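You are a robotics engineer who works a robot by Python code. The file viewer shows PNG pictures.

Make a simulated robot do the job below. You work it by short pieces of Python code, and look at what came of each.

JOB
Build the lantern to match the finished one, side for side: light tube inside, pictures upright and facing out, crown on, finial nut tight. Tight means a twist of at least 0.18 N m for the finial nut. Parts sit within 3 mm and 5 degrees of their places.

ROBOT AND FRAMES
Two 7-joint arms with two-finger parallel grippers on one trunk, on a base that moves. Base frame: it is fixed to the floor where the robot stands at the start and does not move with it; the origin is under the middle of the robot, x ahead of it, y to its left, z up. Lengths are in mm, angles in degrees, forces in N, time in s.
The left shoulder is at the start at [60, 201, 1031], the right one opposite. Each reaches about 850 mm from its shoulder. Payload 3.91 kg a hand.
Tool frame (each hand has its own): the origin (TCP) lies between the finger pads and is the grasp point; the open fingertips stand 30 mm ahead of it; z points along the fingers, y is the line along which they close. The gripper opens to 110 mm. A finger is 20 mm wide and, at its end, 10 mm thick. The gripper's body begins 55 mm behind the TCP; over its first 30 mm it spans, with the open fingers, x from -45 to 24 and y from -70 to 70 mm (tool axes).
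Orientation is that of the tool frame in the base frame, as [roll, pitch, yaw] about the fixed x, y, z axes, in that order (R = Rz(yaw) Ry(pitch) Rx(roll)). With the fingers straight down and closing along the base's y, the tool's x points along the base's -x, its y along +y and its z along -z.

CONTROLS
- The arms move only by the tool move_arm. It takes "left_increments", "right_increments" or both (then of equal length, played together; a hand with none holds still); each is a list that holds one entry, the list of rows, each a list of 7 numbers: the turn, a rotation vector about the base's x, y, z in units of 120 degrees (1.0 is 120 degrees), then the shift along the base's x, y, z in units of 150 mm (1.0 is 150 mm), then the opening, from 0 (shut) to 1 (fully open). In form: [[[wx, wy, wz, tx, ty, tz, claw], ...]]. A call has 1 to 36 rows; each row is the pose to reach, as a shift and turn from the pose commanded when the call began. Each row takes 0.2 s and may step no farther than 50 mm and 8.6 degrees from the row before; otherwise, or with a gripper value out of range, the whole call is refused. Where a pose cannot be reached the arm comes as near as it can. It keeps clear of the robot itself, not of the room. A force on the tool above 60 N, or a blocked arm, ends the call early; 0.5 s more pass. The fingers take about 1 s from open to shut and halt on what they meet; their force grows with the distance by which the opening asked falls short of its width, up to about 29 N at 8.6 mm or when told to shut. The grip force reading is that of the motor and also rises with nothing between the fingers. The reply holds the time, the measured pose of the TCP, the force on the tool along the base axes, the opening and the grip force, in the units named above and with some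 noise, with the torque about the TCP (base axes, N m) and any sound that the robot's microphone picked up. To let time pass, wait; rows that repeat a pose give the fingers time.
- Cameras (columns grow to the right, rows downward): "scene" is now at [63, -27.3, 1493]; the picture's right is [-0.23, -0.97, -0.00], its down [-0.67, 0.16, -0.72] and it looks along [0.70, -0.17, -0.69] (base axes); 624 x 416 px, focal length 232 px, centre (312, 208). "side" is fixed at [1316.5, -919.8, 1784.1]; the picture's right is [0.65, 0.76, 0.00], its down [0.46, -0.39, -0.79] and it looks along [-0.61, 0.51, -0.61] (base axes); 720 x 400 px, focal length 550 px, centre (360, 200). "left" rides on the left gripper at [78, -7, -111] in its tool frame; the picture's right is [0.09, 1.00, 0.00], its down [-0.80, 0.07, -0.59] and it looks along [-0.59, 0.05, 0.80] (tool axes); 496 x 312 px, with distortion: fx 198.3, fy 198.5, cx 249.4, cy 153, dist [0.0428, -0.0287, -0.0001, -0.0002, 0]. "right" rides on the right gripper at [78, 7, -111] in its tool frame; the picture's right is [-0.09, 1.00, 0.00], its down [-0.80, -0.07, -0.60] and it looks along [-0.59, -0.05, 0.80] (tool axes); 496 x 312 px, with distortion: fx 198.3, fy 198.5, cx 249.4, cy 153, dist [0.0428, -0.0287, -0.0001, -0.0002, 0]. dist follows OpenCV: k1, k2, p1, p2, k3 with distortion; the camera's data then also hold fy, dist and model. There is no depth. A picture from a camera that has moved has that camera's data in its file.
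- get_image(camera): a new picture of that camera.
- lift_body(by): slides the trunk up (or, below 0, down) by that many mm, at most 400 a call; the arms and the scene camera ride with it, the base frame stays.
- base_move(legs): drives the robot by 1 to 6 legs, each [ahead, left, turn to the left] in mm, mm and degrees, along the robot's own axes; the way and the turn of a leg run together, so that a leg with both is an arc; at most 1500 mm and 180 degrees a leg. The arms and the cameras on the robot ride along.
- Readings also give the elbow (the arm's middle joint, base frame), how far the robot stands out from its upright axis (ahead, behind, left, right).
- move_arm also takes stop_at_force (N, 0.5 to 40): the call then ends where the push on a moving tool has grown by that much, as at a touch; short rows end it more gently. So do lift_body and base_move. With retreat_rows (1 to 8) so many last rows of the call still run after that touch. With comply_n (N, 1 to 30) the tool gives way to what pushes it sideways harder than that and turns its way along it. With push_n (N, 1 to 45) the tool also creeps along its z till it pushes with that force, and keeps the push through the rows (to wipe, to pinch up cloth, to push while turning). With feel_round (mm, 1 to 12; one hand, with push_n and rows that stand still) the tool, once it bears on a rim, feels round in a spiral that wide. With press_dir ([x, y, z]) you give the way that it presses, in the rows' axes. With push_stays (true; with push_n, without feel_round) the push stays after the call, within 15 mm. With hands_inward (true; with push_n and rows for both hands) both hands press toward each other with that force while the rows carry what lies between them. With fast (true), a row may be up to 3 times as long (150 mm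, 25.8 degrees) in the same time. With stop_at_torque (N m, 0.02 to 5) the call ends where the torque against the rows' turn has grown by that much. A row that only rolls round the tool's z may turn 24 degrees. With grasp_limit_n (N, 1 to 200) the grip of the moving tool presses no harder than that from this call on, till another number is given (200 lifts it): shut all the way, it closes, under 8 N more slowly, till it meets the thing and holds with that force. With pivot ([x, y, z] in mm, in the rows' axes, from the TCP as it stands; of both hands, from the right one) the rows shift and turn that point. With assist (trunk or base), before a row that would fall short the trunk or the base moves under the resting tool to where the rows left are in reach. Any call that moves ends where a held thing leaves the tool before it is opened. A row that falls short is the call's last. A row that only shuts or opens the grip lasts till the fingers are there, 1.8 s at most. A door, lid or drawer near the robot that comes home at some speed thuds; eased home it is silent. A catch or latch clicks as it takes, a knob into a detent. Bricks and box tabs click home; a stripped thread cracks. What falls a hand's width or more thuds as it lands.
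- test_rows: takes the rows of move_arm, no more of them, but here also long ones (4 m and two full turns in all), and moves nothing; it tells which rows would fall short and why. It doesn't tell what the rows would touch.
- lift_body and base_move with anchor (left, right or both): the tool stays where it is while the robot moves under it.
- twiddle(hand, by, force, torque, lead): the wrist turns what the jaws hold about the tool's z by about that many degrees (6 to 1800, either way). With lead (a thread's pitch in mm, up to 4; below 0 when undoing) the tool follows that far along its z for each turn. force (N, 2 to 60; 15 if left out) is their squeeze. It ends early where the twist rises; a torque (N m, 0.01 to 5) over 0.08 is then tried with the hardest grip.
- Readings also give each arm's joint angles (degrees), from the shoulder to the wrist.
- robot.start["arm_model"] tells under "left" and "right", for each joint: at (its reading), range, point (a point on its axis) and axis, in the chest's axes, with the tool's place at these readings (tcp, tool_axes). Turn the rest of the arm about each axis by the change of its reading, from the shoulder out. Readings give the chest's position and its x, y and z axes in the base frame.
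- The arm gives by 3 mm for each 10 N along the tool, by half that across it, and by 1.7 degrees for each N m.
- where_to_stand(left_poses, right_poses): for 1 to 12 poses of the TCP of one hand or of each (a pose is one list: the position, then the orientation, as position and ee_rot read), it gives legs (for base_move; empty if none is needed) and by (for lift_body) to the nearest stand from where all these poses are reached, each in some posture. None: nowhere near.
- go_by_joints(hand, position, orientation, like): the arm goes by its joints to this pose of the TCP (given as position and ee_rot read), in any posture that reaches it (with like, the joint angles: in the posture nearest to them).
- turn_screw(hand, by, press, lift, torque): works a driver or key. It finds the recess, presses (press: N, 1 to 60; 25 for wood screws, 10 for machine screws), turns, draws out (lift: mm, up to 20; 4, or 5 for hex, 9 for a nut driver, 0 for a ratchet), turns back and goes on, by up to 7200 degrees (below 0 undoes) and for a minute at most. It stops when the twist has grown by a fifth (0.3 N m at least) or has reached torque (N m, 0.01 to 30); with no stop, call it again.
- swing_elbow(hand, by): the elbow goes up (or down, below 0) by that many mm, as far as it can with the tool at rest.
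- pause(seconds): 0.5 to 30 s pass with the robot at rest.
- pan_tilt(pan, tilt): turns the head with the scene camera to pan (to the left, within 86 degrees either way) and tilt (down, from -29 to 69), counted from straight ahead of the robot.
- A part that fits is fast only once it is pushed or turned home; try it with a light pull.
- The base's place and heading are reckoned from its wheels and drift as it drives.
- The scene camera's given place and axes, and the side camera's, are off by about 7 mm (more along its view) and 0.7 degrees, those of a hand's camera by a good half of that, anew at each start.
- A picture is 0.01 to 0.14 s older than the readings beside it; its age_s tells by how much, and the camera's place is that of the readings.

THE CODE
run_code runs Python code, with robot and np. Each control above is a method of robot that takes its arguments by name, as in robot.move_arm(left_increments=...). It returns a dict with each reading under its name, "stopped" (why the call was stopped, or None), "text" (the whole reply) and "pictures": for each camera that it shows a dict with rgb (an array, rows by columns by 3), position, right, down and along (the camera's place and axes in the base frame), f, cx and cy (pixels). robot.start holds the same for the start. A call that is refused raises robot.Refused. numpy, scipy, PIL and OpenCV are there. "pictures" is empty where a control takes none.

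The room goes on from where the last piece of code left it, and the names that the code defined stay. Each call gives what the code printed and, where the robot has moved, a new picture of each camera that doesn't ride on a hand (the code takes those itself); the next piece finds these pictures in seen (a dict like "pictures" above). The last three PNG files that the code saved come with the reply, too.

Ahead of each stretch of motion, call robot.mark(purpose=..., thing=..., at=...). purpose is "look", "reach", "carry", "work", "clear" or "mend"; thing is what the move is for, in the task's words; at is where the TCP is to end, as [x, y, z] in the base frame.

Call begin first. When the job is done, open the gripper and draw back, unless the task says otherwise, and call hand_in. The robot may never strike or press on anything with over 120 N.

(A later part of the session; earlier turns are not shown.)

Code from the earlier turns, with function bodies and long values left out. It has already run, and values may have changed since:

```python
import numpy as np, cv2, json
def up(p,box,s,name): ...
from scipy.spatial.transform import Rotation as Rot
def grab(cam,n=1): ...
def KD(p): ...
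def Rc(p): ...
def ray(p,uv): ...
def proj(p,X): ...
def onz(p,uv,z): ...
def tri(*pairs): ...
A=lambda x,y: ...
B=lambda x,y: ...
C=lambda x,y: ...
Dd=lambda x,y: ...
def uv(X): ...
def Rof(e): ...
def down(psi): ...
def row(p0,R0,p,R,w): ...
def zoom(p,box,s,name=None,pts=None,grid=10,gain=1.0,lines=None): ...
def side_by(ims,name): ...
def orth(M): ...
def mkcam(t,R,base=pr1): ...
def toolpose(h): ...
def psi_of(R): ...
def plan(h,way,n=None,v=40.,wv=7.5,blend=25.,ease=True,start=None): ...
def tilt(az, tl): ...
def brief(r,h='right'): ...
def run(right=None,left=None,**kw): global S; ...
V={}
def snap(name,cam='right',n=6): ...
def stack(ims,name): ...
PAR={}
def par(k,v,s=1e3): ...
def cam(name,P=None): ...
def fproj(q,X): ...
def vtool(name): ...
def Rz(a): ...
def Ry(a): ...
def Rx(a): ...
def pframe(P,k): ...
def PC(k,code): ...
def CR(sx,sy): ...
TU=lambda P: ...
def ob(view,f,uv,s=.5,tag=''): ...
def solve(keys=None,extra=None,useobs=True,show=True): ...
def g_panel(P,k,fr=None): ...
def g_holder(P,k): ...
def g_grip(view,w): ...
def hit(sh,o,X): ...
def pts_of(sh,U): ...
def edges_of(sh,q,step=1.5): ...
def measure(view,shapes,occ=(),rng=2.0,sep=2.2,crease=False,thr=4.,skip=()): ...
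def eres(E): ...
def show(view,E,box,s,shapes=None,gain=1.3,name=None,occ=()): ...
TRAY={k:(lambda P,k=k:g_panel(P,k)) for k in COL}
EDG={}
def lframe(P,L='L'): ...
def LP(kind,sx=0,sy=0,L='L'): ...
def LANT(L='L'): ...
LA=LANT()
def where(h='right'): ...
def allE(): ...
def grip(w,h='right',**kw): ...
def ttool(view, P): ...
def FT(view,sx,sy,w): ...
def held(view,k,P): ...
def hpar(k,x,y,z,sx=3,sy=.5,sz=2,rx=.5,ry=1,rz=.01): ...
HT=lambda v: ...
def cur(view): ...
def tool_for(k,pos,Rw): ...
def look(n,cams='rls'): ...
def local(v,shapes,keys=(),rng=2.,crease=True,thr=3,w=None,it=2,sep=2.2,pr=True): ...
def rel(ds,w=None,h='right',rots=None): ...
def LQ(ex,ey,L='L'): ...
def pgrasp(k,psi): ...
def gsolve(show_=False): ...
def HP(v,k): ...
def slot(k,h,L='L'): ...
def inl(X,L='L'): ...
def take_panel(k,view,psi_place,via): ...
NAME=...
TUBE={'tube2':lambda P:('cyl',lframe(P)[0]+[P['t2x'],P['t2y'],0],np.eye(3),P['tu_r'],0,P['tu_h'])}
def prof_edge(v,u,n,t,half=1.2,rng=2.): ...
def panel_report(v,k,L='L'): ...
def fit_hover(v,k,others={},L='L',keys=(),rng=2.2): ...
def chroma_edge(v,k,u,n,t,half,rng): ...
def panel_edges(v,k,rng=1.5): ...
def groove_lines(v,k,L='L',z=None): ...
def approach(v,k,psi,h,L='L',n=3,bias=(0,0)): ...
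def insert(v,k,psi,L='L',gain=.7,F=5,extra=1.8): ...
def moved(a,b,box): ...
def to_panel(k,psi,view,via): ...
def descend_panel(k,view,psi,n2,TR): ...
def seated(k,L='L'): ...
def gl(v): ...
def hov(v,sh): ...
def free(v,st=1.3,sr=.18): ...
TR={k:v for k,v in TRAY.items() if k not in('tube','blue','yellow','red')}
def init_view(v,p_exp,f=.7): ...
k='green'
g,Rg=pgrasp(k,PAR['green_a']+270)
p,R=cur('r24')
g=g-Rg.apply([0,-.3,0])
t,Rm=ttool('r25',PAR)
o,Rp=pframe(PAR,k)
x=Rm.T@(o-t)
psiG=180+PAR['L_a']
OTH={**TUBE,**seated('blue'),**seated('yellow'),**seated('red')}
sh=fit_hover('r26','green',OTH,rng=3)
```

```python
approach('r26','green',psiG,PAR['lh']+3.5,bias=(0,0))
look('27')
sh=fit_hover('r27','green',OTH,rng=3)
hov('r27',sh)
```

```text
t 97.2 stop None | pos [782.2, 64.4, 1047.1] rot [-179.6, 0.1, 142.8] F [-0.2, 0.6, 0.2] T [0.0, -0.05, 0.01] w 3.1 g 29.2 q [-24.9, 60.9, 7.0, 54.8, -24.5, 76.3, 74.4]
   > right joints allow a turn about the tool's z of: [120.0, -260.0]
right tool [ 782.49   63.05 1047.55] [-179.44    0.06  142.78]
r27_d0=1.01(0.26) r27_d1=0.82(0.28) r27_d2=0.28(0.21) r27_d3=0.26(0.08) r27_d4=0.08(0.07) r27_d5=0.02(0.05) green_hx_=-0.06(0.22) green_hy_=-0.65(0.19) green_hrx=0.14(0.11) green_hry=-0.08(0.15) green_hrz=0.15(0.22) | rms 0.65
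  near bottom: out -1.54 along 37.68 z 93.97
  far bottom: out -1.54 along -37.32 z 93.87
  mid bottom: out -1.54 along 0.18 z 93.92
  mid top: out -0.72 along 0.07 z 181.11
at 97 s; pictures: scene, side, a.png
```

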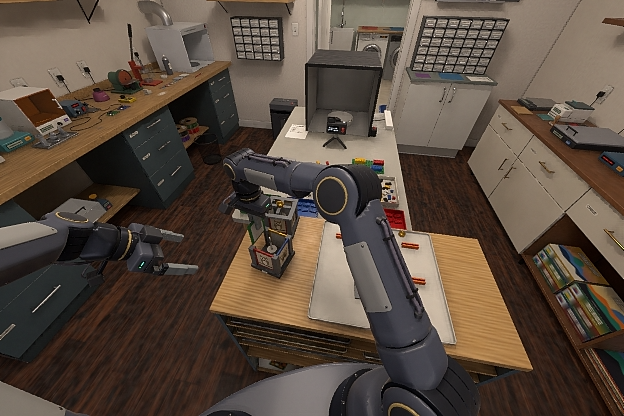

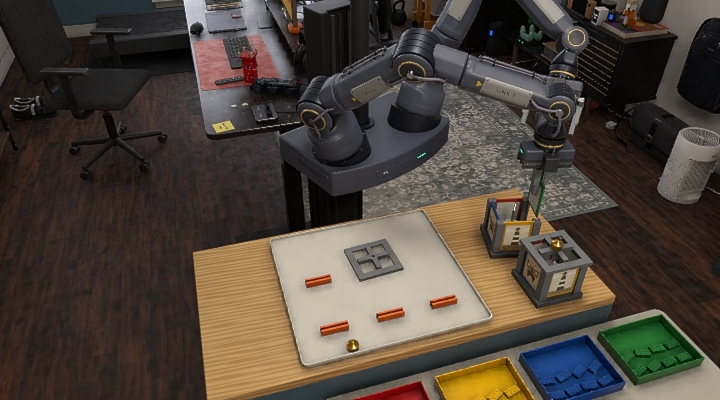

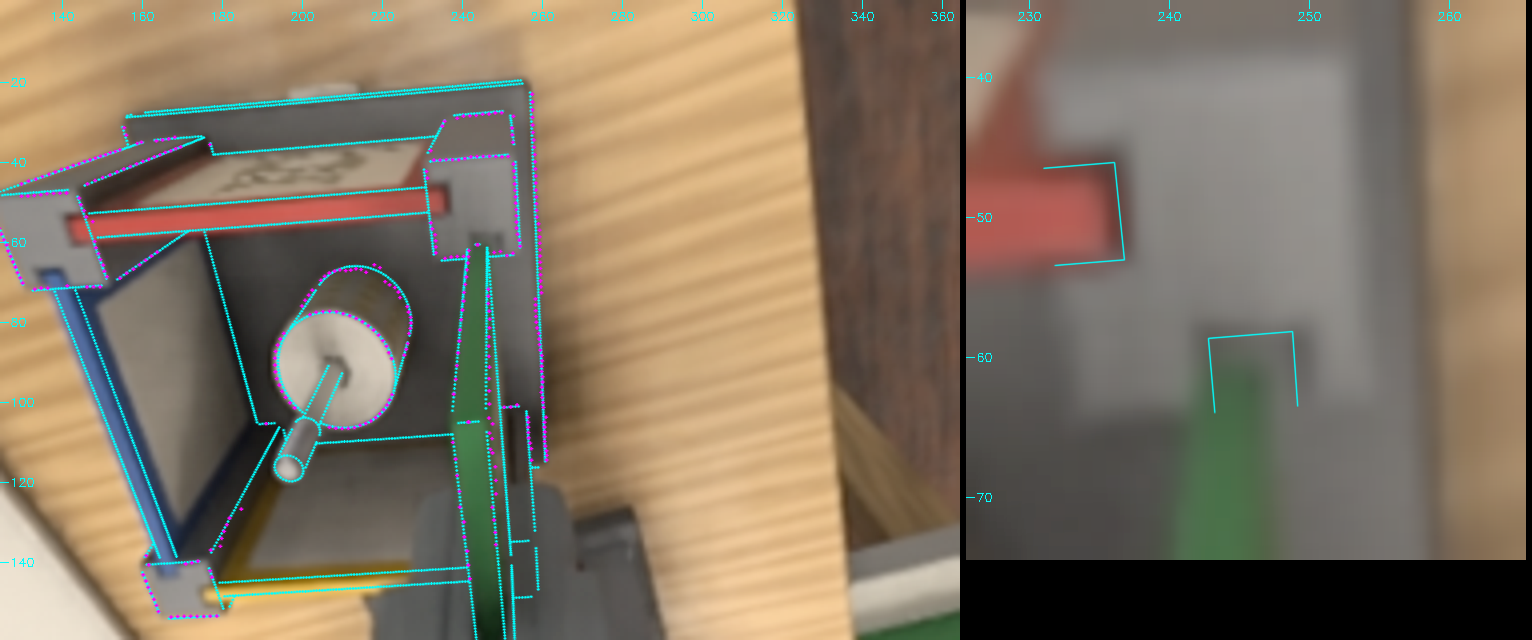

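```python
def trim(v,k,psi,dz,gain=.8,L='L'):
    o,Rh=held(v,k,PAR);h=inl(o,L)[2];d=(slot(k,h,L)-o)*gain;d[2]=0
    dR=Rot.from_matrix(down(psi).as_matrix()@Rh.T).as_rotvec(degrees=True)*gain*.8
    p,R=cur(v);d=d-np.cross(np.radians(dR),o-p)
    run(right=rel([d+[0,0,-dz]],rots=[dR]));where()
trim('r27','green',psiG,1.2)
look('28','r')
sh=fit_hover('r28','green',OTH,rng=3)
hov('r28',sh)
```

```text
t 97.7 stop None | pos [784.4, 65.7, 1046.1] rot [179.8, 0.5, 142.1] F [-0.2, 0.5, -1.0] T [-0.02, 0.0, 0.01] w 3.1 g 29.2 q [-24.9, 60.7, 6.8, 55.3, -24.5, 75.3, 75.1]
   > right joints allow a turn about the tool's z of: [120.0, -260.0]
right tool [ 784.07   65.62 1046.57] [179.89   0.29 142.28]
r28_d0=0.18(0.26) r28_d1=-0.25(0.29) r28_d2=0.14(0.21) r28_d3=0.22(0.08) r28_d4=0.09(0.07) r28_d5=0.03(0.05) green_hx_=-0.19(0.22) green_hy_=-0.66(0.19) green_hrx=0.17(0.11) green_hry=-0.13(0.15) green_hrz=0.11(0.22) | rms 0.72
  near bottom: out 1.20 along 37.54 z 92.66
  far bottom: out 0.60 along -37.46 z 92.93
  mid bottom: out 0.90 along 0.04 z 92.80
  mid top: out 0.80 along 0.36 z 179.99
at 98 s; pictures: scene, side, a.png
```

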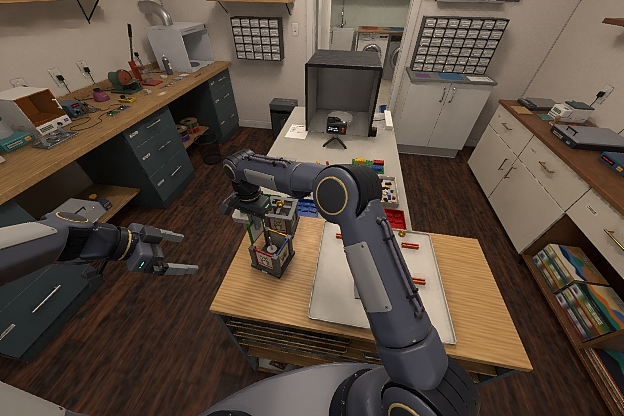

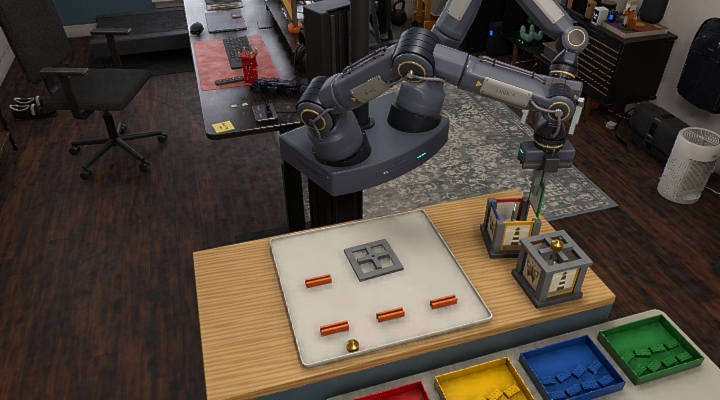

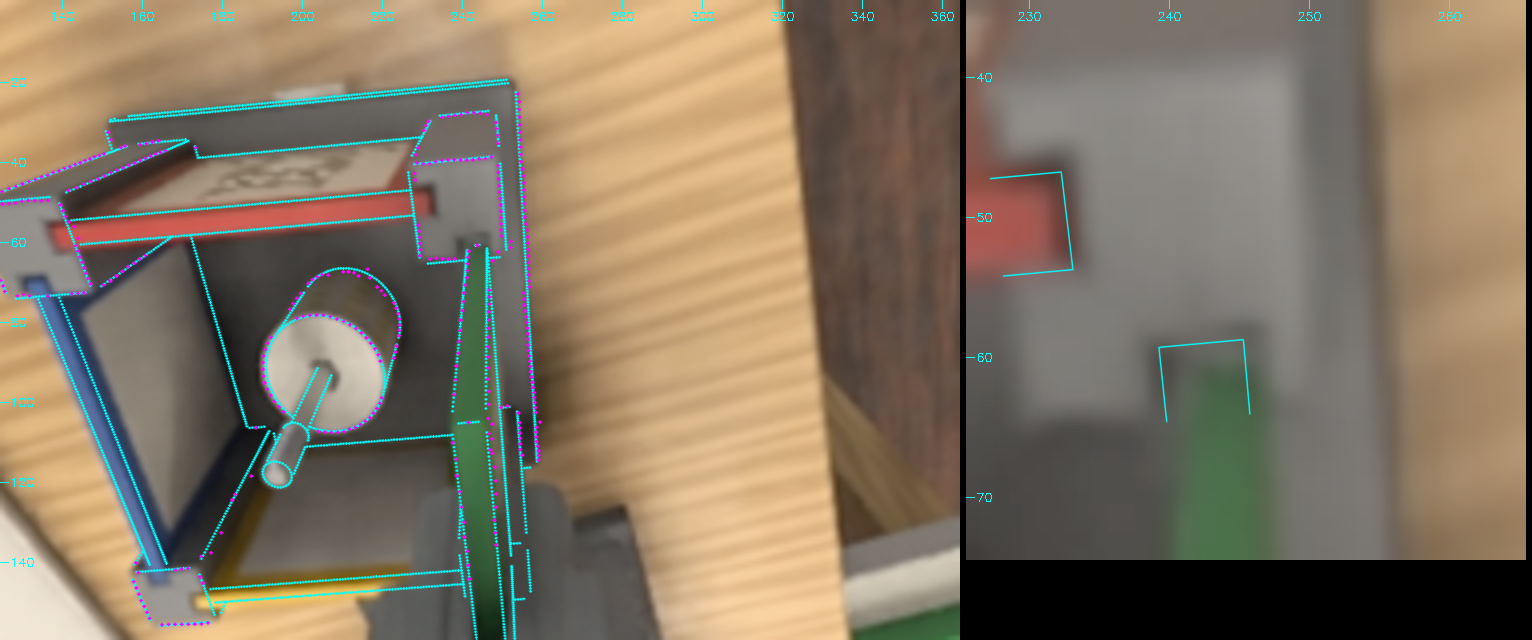

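```python
insert('r28','green',psiG,gain=.45)
look('29')
side_by([zoom(V['sd29'],(474,190,550,265),9,gain=1.5),zoom(V['l29'],(195,35,285,130),7,gain=1.5)],'b.png')
zoom(V['r29'],(60,0,330,220),5,'a.png',gain=1.3,grid=20)
print('frame shift px',moved('l9','l29',(240,35,280,60)),'table edge',moved('l9','l29',(290,5,350,100)),moved('sd9','sd29',(484,252,512,262)))
```

```text
corr [-0.1  -0.38  0.  ] [0.03 0.09 0.21] h 92.79819412942697
t 102.9 stop stopped in row 13 (right hand): the force on the tool changed by as much as was asked; the commanded pose now lies on the row's line, as far along as the tool got | pos [783.7, 64.5, 955.7] rot [179.9, 0.2, 142.7] F [-0.3, -0.3, 1.2] T [0.0, 0.02, -0.02] w 3.1 g 29.2 q [-22.1, 67.0, 6.4, 59.5, -26.9, 64.9, 76.3]
   > right joints allow a turn about the tool's z of: [130.0, -260.0]
   > stopped in row 13 (right hand): the force on the tool changed by as much as was asked; the commanded pose now lies on the row's line, as far along as the tool got
right tool [784.52  63.56 955.69] [-179.91    0.21  142.83]
frame shift px [-0.12  0.51] table edge [-0.23  0.21] [-0.03 -0.16]
at 103 s; pictures: scene, side, b.png, a.png
```

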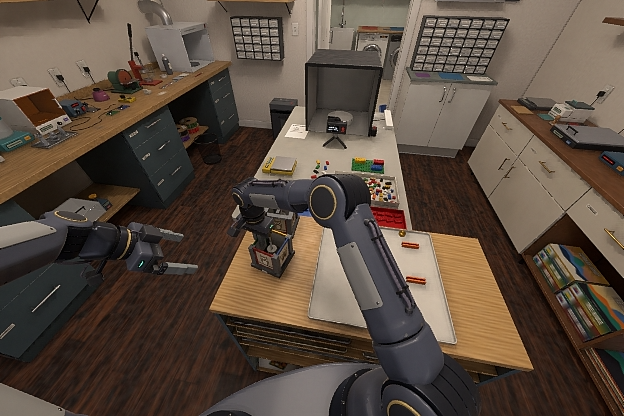

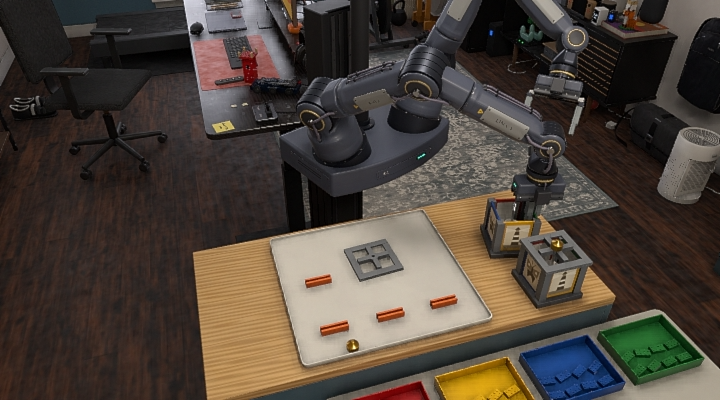

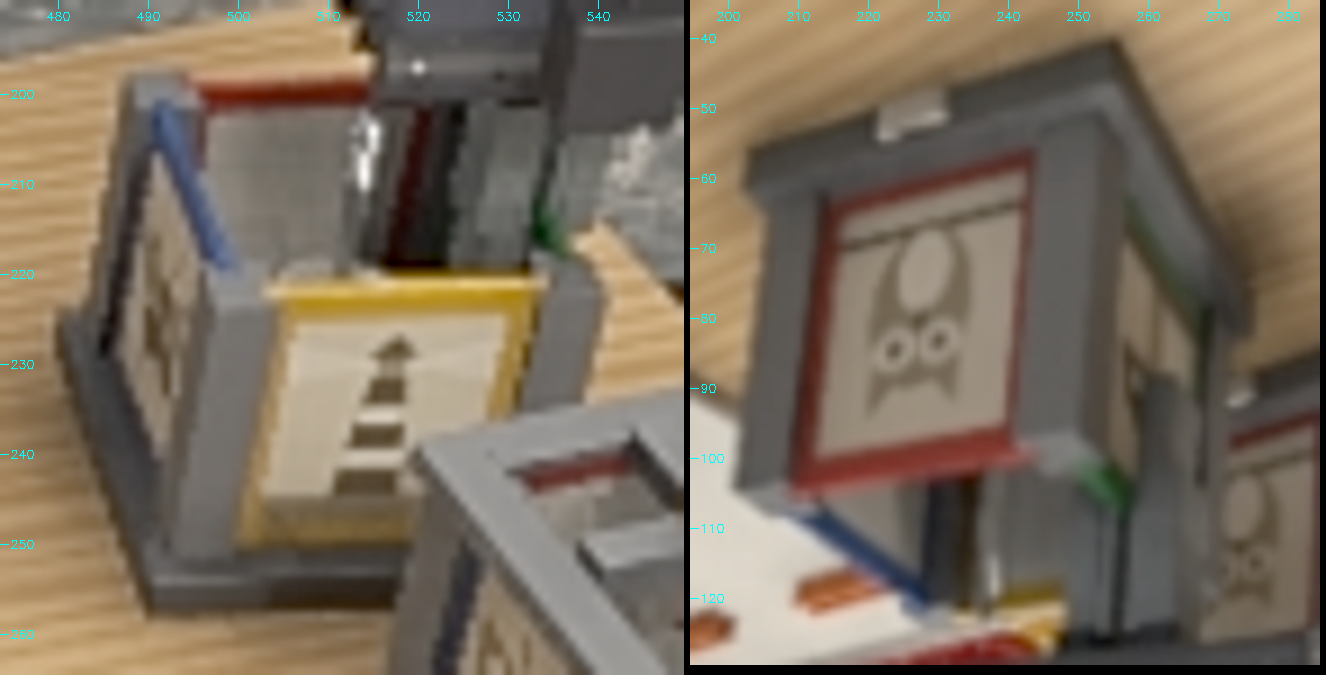

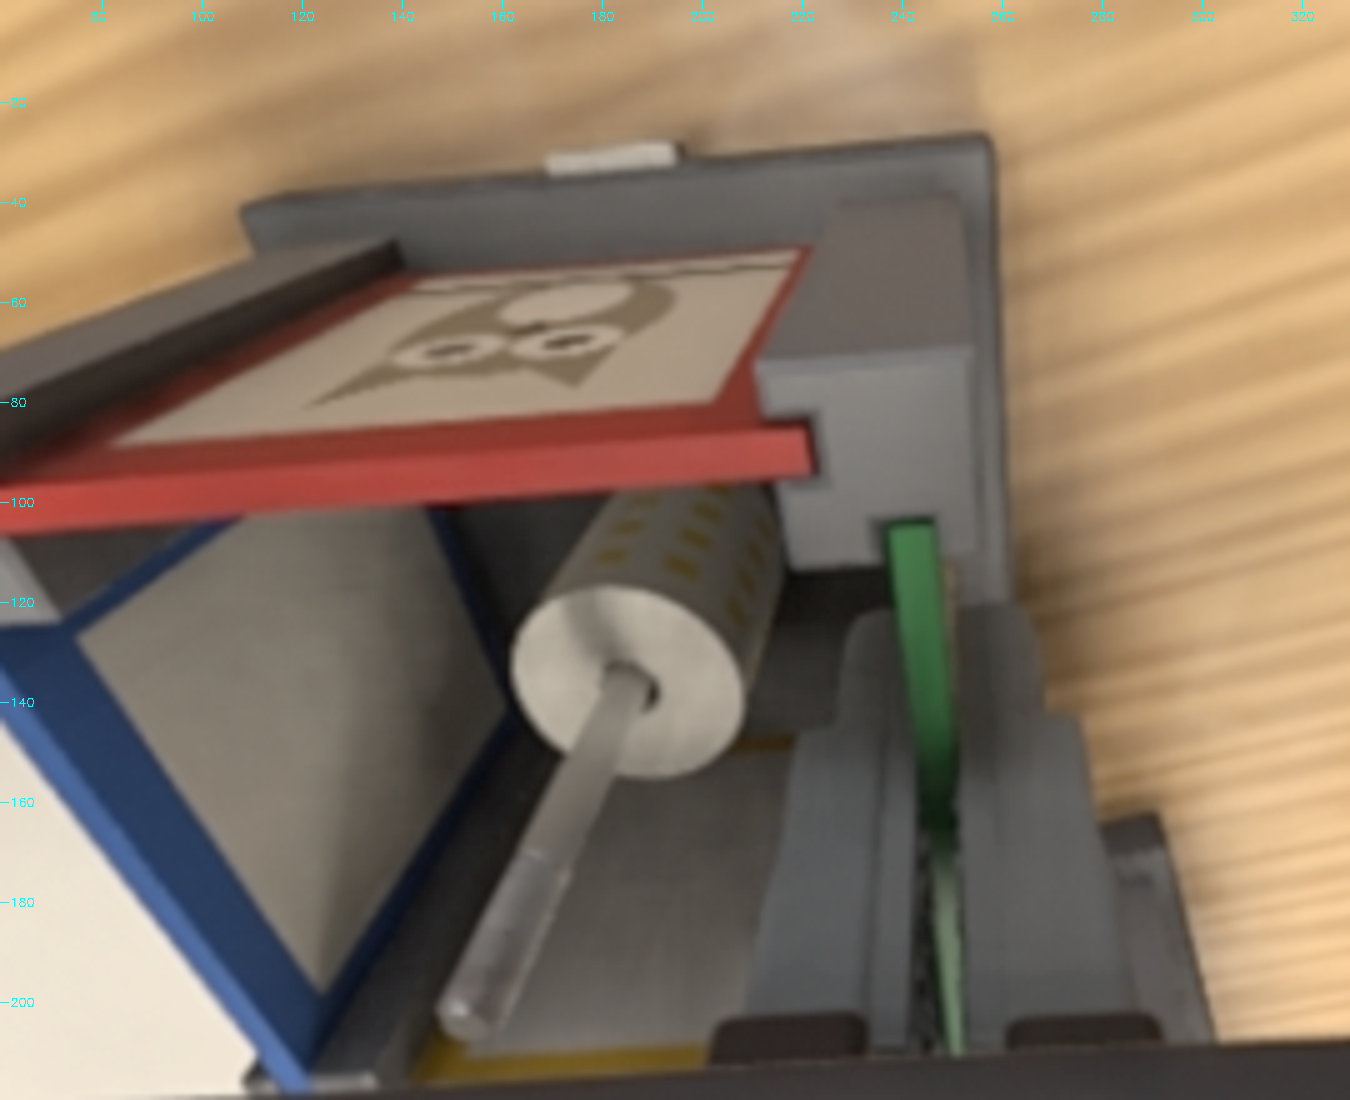

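```python
par('ci',40,3);par('cb',6,2);par('cz',2,4);par('chub',13,3);par('cho',4,.6);par('cl',40,3)
def CROWN(fr):
    def bx(lo,hi): return lambda P:('box',*fr(P),np.array(lo(P),float),np.array(hi(P),float))
    d={}
    for i in range(4):
        f2=lambda P,i=i:(fr(P)[0],fr(P)[1]@Rz(90*i))
        d[f'cf{i}']=lambda P,f2=f2:('box',*f2(P),np.array([P['ci'],-P['cr_s']/2,0]),np.array([P['cr_s']/2,P['cr_s']/2,P['cr_h']]))
        d[f'cb{i}']=lambda P,f2=f2:('box',*f2(P),np.array([11.,-P['cb'],P['cz']]),np.array([P['cl'],P['cb'],P['cr_H']]))
    d['_hub']=lambda P:('cyl',*fr(P),P['chub'],P['cz'],P['cr_H'])
    d['chole']=lambda P:('cyl',*fr(P),P['cho'],P['cr_H'],P['cr_H']+.01)
    return d
crf=lambda P:(np.array([P['cr_x'],P['cr_y'],P['tz']]),Rz(P['cr_a']))
CT=CROWN(crf)
side_by([show('r25',[],(360,30,496,175),5,CT),show('r24',[],(345,25,496,150),5,CT)],'a.png')
side_by([zoom(V['r25'],(390,55,496,165),7,gain=1.3),zoom(V['r19'],(330,130,440,210),6,gain=1.3)],'b.png')
```

```text
at 103 s; pictures: a.png, b.png
```

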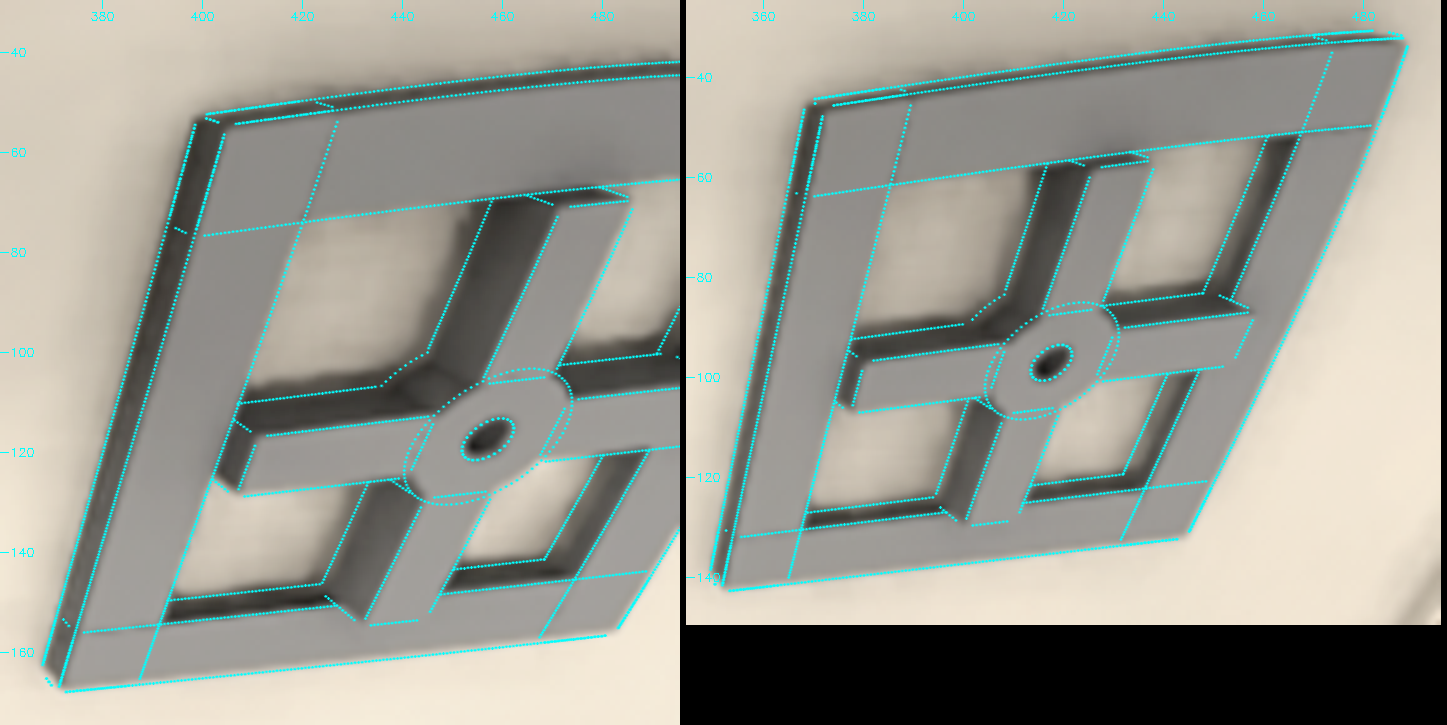

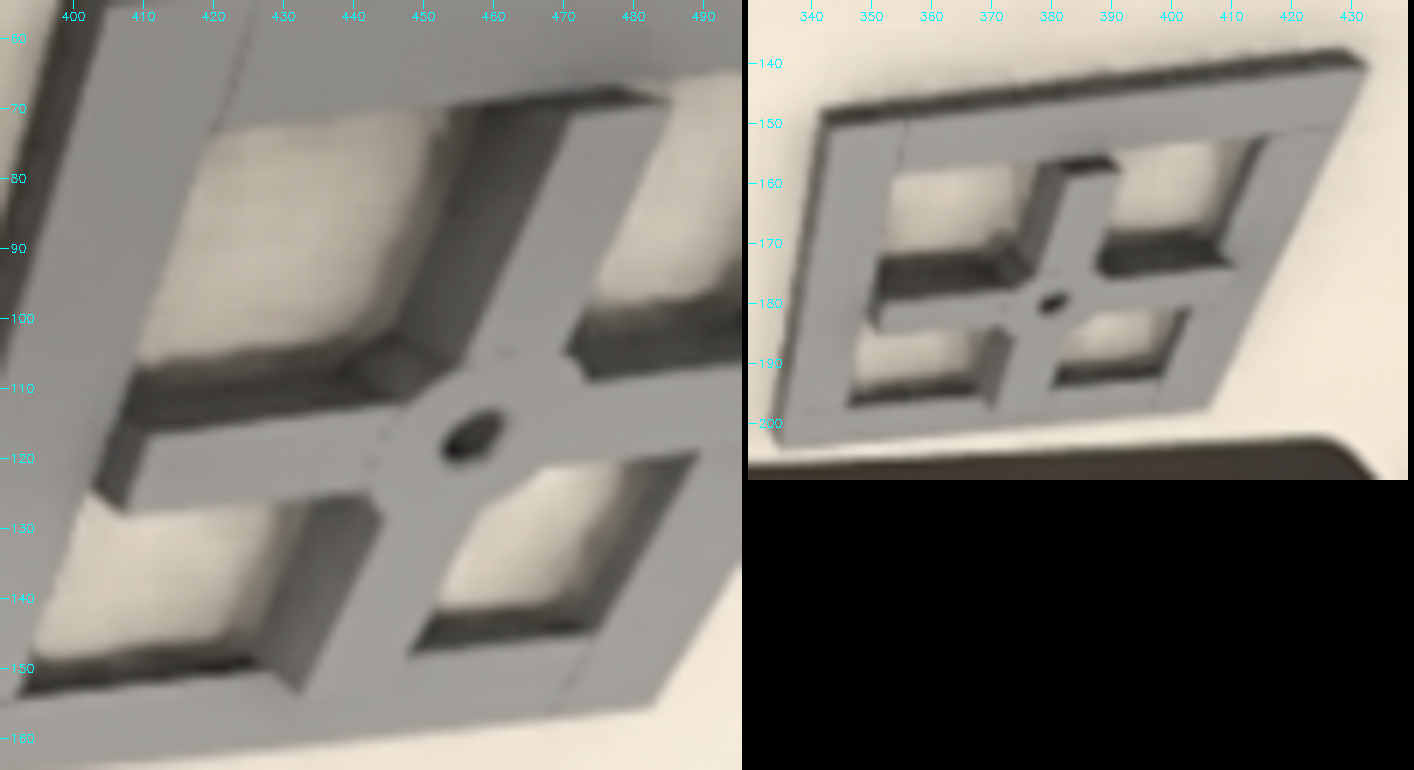

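```python
CSK=[(f'cf{i}',t) for i in range(4) for t in ('x00','x01','x10','x11','z00','z01','z10','z11','y00')]+[(f'cb{i}',t) for i in range(4) for t in ('y00','y01','z00','z01','x00','x10')]+[('chole','c0')]
def cmeas(v,sh,occ,rng=1.5): return measure(v,sh,occ,rng=rng,crease=True,thr=5,sep=1.8,skip=CSK) 
def crown_shapes(fr):
    d=CROWN(fr);return d
def cmeas2(v,sh,occ,rng):
    # hole rim: measured by itself, as its two rims coincide
    E=cmeas(v,{k:f for k,f in sh.items() if k!='chole'},occ,rng)
    f=sh['chole'];s=f(PAR);q=cam(v);a=np.arange(16)*np.pi/8;U=np.c_[np.cos(a),np.sin(a),np.ones(16)]
    X=pts_of(s,U);ok=np.ones(16,bool)
    for o in occ: ok&=~hit(o,q['position'],X)
    u=fproj(q,X);t=fproj(q,pts_of(s,U+1e-3*np.c_[-np.sin(a),np.cos(a),0*a]))-u;t/=np.linalg.norm(t,axis=1,keepdims=True);n=np.c_[-t[:,1],t[:,0]]
    if ok.all() and u[:,0].max()<490 and u[:,1].min()>5 and np.ptp(u[:,0])>6:
        o=np.array([prof_edge(v,u[j],n[j],t[j],.4,rng) for j in range(16)]);ok=o[:,1]>4
        if ok.any(): E.append(dict(view=v,name='chole',f=f,tag='c',U=U[ok],n=n[ok],m=u[ok]+o[ok,:1]*n[ok],c=o[ok,2]))
    return E
vs=('r24','r25','r19','r9','r2')
ck=['cr_x','cr_y','cr_a','cr_s','cr_h','cr_H','ci','cb','cl','cho']
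for it in range(2):
    E=[]
    for v in vs: E+=cmeas2(v,CT,g_grip(v,V[v]['w']),1.5)+[e for e in EDG[v] if e['name']!='crown']
    solve(ck+[f'{v}_d{i}' for v in vs for i in range(6)],extra=eres(E),useobs=False,show=False)
print({k:round(float(PAR[k]),2) for k in ck})
CO=25.7
def cgrasp():
    o,R=crf(PAR);return o+R@[CO,0,32.5],down(180+PAR['cr_a'])
p,R=toolpose('right')
robot.mark(purpose='clear',thing=NAME['green'],at=list(p+[0,0,85]))
grip(13)
g,Rg=cgrasp();print(g)
robot.mark(purpose='reach',thing='crown',at=list(g))
rows=plan('right',[(p+[0,0,48],R,13),(p+[0,0,92],R,14),(np.array([680,-110,1035]),down(152),28),(g+[4,12,75],Rg,28),(g+[0,0,42],Rg,28)],blend=16,start=(p,R))
tr=robot.test_rows(right_increments=[rows])['text'];print(len(rows),tr)
if 'every row' in tr: run(right=rows);where()
look('30');init_view('r30',g+[0,0,42],.3)
def cfit(v,sh,keys=(),extra_sh=None,w=None,rng=3):
    occ=g_grip(v,w or V[v]['w'])
    for i in range(3):
        E=cmeas2(v,sh,occ,rng if i==0 else 1.5)
        solve([f'{v}_d{j}' for j in range(6)]+list(keys),extra=eres(E),useobs=False,show=i==2)
    EDG[v]=E
cfit('r30',CT)
t,Rm=ttool('r30',PAR);o,Rp=crf(PAR);print('crown in tool',Rm.T@(o-t),Rot.from_matrix(Rm.T@Rp).as_euler('xyz',degrees=True))
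show('r30',EDG['r30'],(130,0,370,200),6,CT,name='a.png');
side_by([zoom(V['sd30'],(474,190,550,265),9,gain=1.5),zoom(V['l30'],(195,35,285,130),7,gain=1.5)],'b.png')
```

```text
{'cr_x': 588.76, 'cr_y': -275.55, 'cr_a': -19.16, 'cr_s': 111.66, 'cr_h': 8.5, 'cr_H': 15.15, 'ci': 39.99, 'cb': 5.87, 'cl': 39.71, 'cho': 3.62}
t 103.7 stop None | pos [783.5, 64.7, 955.9] rot [-180.0, 0.2, 142.7] F [0.8, 0.9, -0.1] T [0.03, 0.0, 0.03] w 13.0 g 0.0 q [-22.2, 67.0, 6.4, 59.5, -26.9, 65.0, 76.3]
   > right joints allow a turn about the tool's z of: [130.0, -260.0]
[ 613.04 -283.98  894.46]
15 every row is in reach
t 107.8 stop None | pos [613.9, -282.7, 936.4] rot [-180.0, 0.0, 160.8] F [-0.6, 0.2, -0.2] T [-0.02, 0.01, 0.0] w 28.1 g 0.0 q [15.8, 28.9, 0.5, 113.8, -34.0, 36.7, 31.3]
   > right joints allow a turn about the tool's z of: [220.0, -230.0]
right tool [ 613.63 -282.4   936.15] [-179.91   -0.05  160.77]
r30_d0=0.13(0.36) r30_d1=-1.54(0.36) r30_d2=0.20(0.19) r30_d3=0.11(0.13) r30_d4=0.02(0.13) r30_d5=0.15(0.07) | rms 0.5
crown in tool [26.16 -0.63 74.35] [ 179.99    0.1  -179.92]
at 108 s; pictures: scene, side, a.png, b.png
```

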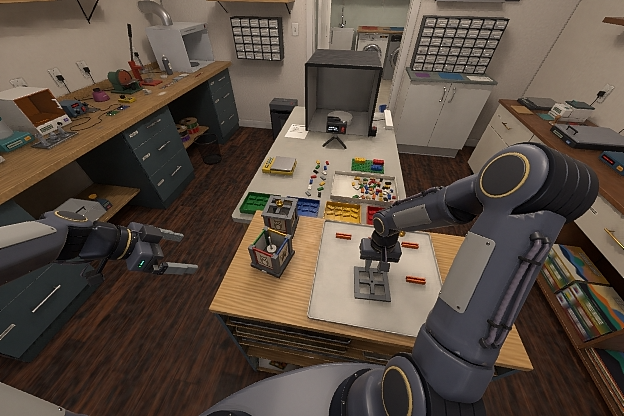

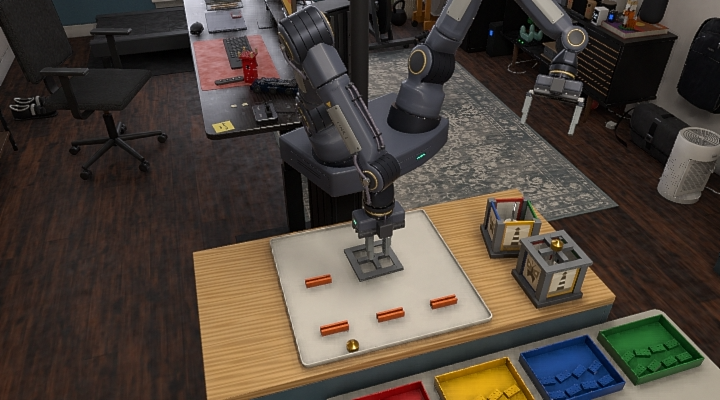

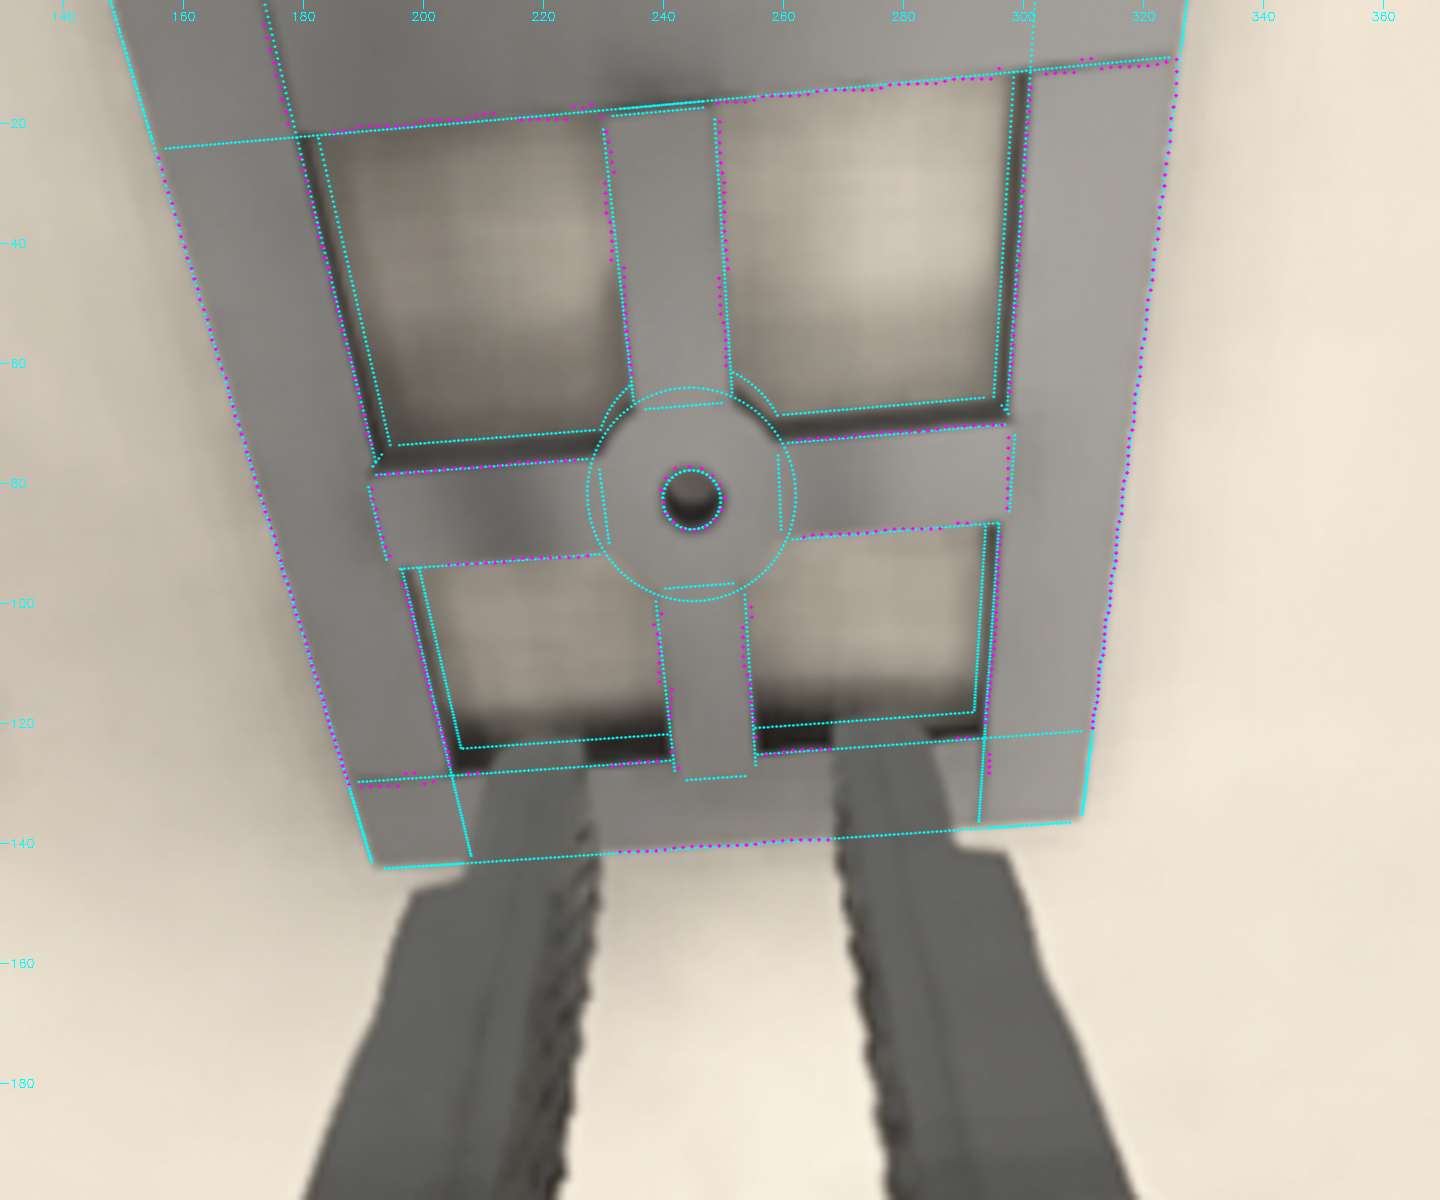

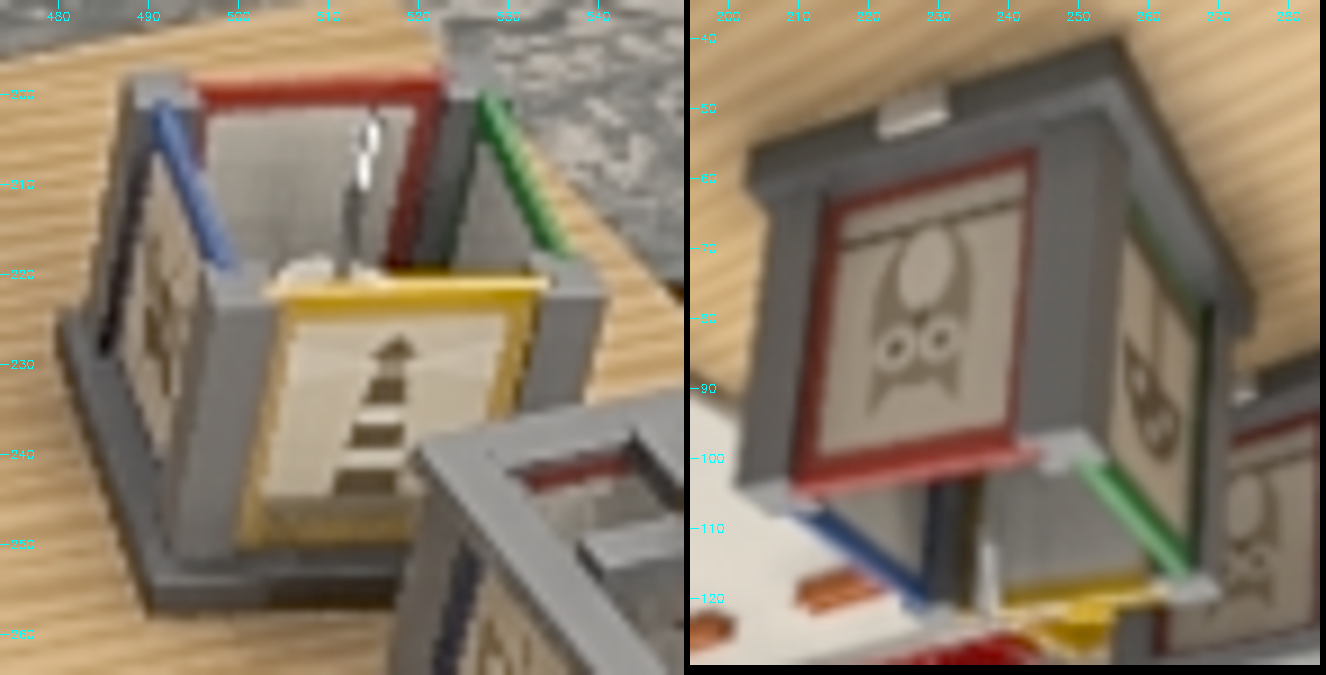

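```python
o,R_=crf(PAR);g=o+R_@[CO,0,33.5];Rg=down(180+PAR['cr_a']);g=g-Rg.apply([0,-.3,0])
robot.mark(purpose='reach',thing='crown',at=list(g))
run(right=plan('right',[(g,Rg,28)],v=14,start=cur('r30')));where()
look('31','r');init_view('r31',g,.5);cfit('r31',CT)
t,Rm=ttool('r31',PAR);x=Rm.T@(o-t);print('crown in tool',x,Rot.from_matrix(Rm.T@R_).as_euler('xyz',degrees=True))
show('r31',EDG['r31'],(110,0,390,200),5,CT,name='a.png');
if abs(x[0]-CO)<2 and abs(x[1])<1.5:
    grip(0,grasp_limit_n=200);where()
    look('32','r');show('r32',[],(110,0,390,200),5,name='b.png')
```

```text
t 109.0 stop None | pos [611.9, -282.7, 895.1] rot [-180.0, 0.0, 160.8] F [0.7, 0.1, -0.3] T [-0.02, 0.0, -0.01] w 28.1 g 0.1 q [15.5, 35.1, -2.6, 113.9, -37.1, 30.0, 33.9]
   > right joints allow a turn about the tool's z of: [220.0, -230.0]
right tool [ 612.41 -282.54  894.88] [-179.96    0.06  160.87]
r31_d0=0.40(0.21) r31_d1=-1.50(0.22) r31_d2=0.84(0.13) r31_d3=0.24(0.10) r31_d4=0.14(0.10) r31_d5=0.11(0.05) | rms 0.47
crown in tool [25.02 -0.39 33.52] [ 179.85    0.15 -179.86]
t 110.2 stop None | pos [612.3, -281.9, 894.4] rot [-180.0, -0.1, 160.8] F [0.2, 0.3, 0.3] T [0.03, -0.03, 0.02] w 11.3 g 28.5 q [15.5, 35.2, -2.6, 113.9, -37.1, 30.0, 34.0]
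   > right joints allow a turn about the tool's z of: [220.0, -230.0]
right tool [ 612.23 -282.33  894.27] [-179.94   -0.03  160.87]
at 110 s; pictures: scene, side, a.png, b.png
```

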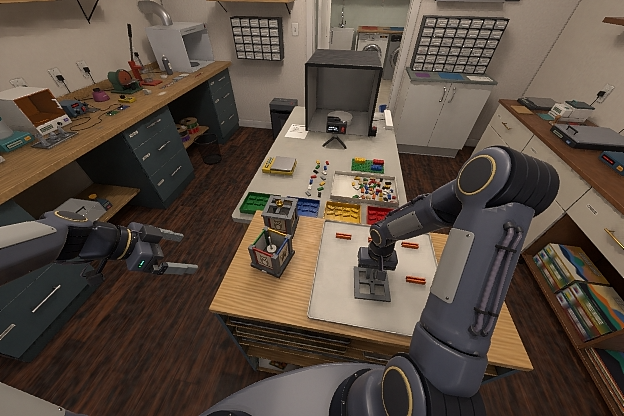

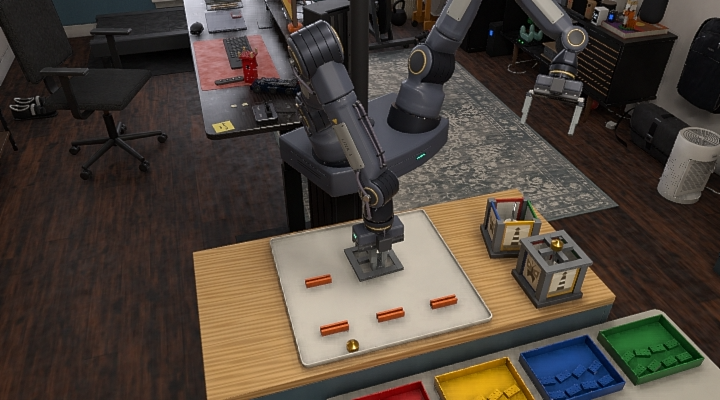

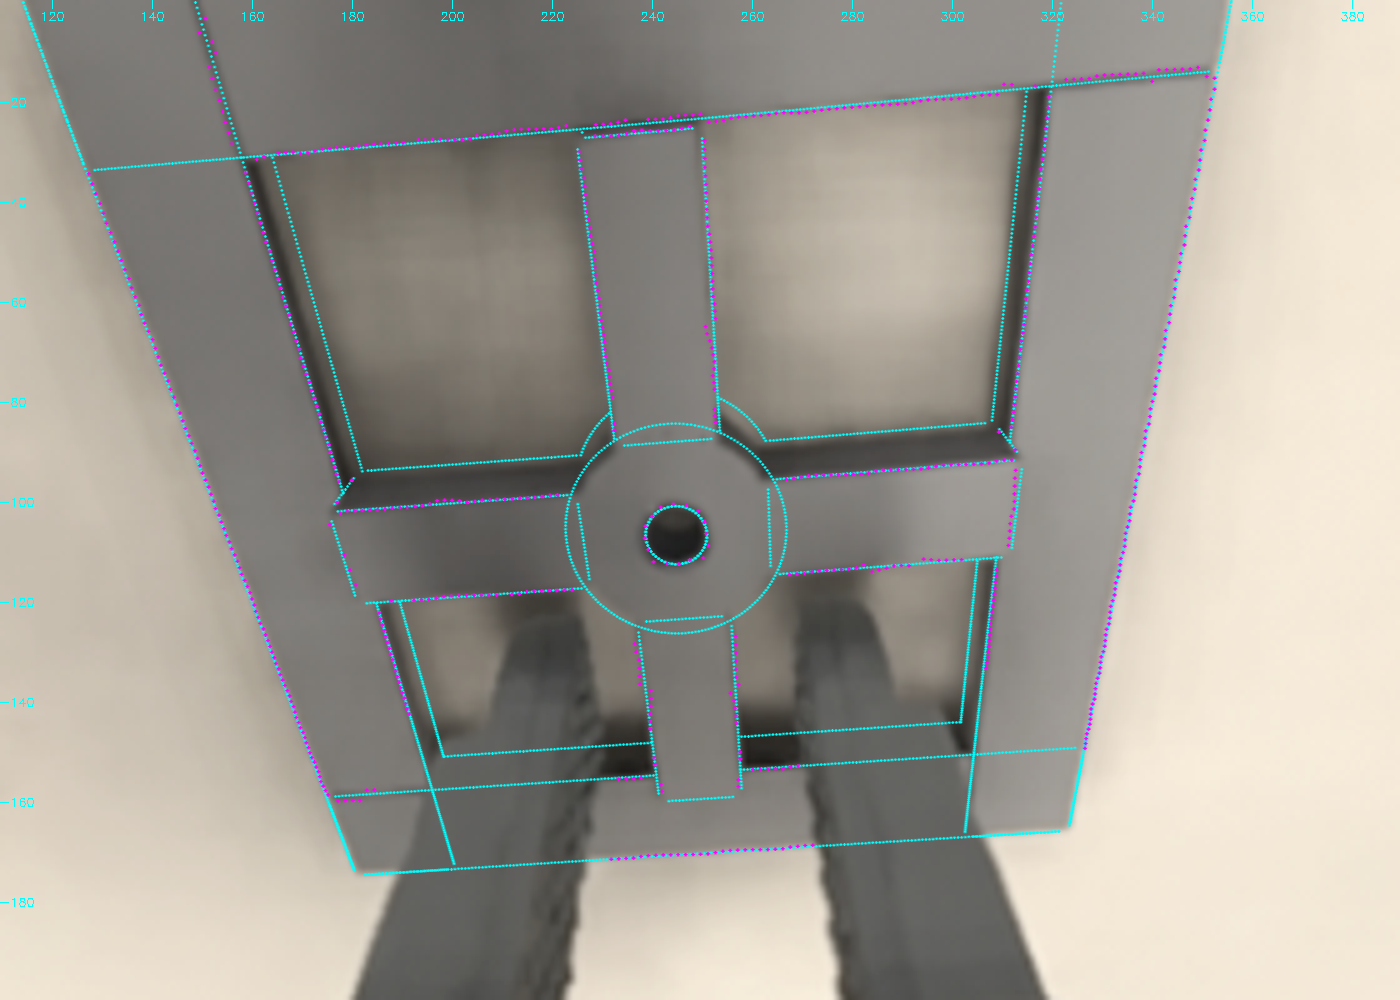

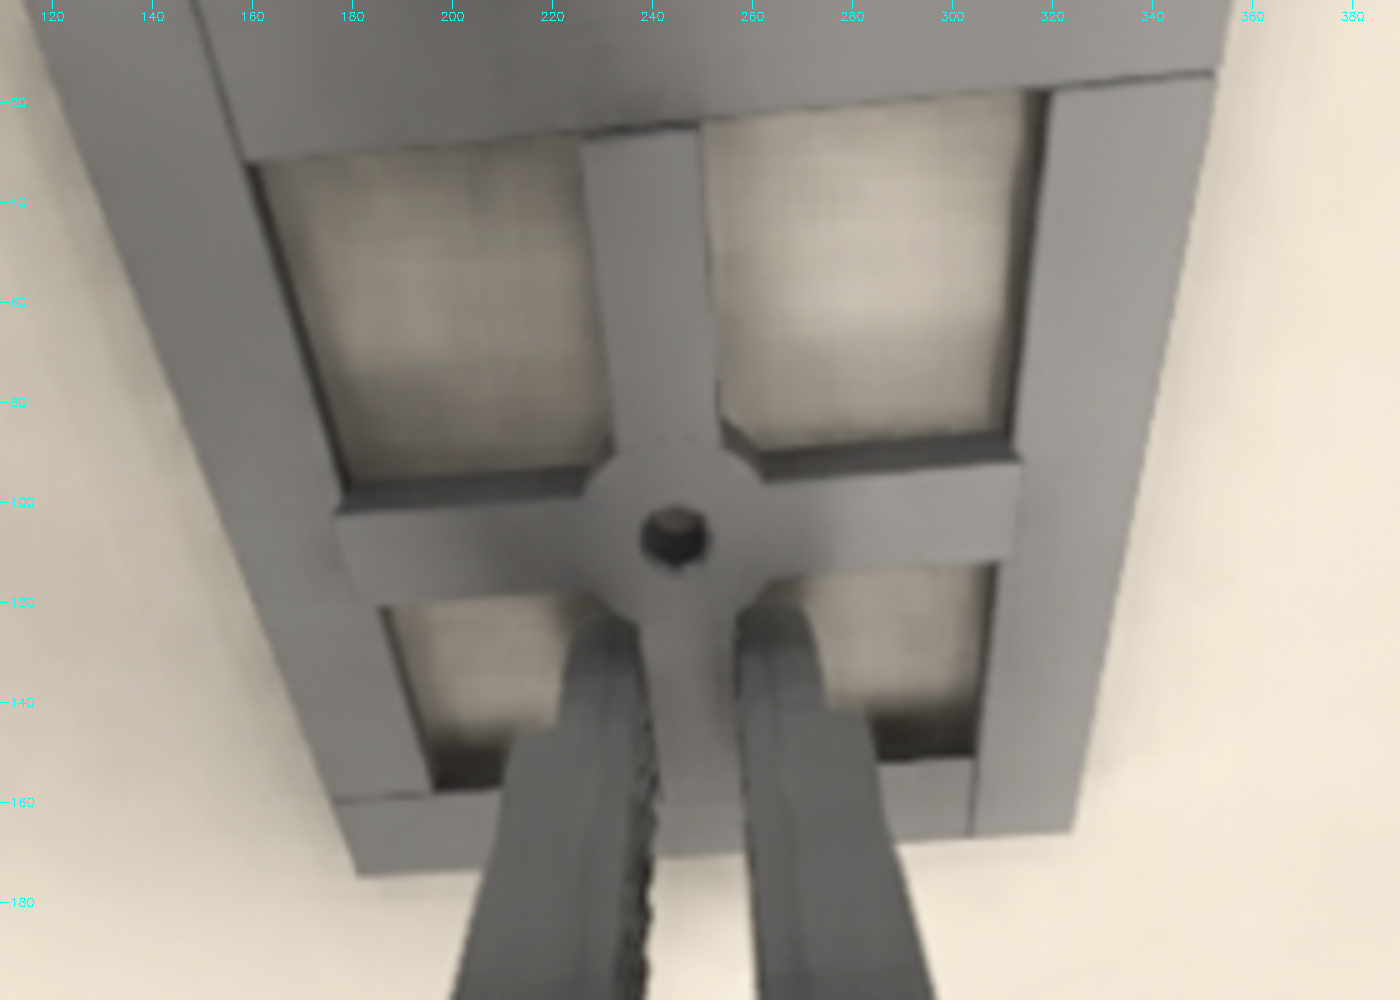

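```python
hpar('crown',x[0],-.4,x[2],sx=1,sy=.6,sz=.6,rx=.5,ry=.8,rz=.4)
def hcf(v):
    def f(P):
        o,R=held(v,'crown',P);return o,R@Rx(180)
    return f
psiC=180+PAR['L_a']
top=LP('r')(PAR)
p1,R1=tool_for('crown',top+[0,0,9],down(psiC).as_matrix());p,R=cur('r31');print(p1)
robot.mark(purpose='carry',thing='crown',at=list(p1-[0,0,31]))
rows=plan('right',[(p+[0,0,35],R,0),(np.array([660,-190,1030]),down(154),0),(p1+[-14,-40,26],R1,0),(p1+[0,0,16],R1,0),(p1,R1,0)],v=36,blend=16,start=(p,R))
tr=robot.test_rows(right_increments=[rows])['text'];print(len(rows),tr)
if 'every row' in tr: run(right=rows);where()
look('33');init_view('r33',p1,.4)
OTH={**TUBE,**seated('blue'),**seated('yellow'),**seated('red'),**seated('green')}
shc=CROWN(hcf('r33'))
show('r33',[],(110,0,390,200),5,{**LA,**OTH,**shc},name='a.png');zoom(V['r33'],(110,0,390,200),5,'c.png',gain=1.3,grid=20)
side_by([zoom(V['sd33'],(470,170,555,265),8,gain=1.5),zoom(V['l33'],(190,70,290,170),7,gain=1.5)],'b.png')
```

```text
[ 776.46   14.05 1027.39]
14 every row is in reach
t 113.9 stop None | pos [775.8, 14.1, 1027.2] rot [179.8, -0.1, 142.3] F [-0.3, -0.4, -1.6] T [-0.02, -0.03, -0.03] w 11.3 g 29.1 q [-19.7, 55.4, 6.9, 65.6, -25.6, 69.6, 73.0]
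   > right joints allow a turn about the tool's z of: [140.0, -260.0]
right tool [ 776.34   14.46 1027.74] [179.93   0.11 142.27]
at 114 s; pictures: scene, side, a.png, c.png, b.png
```

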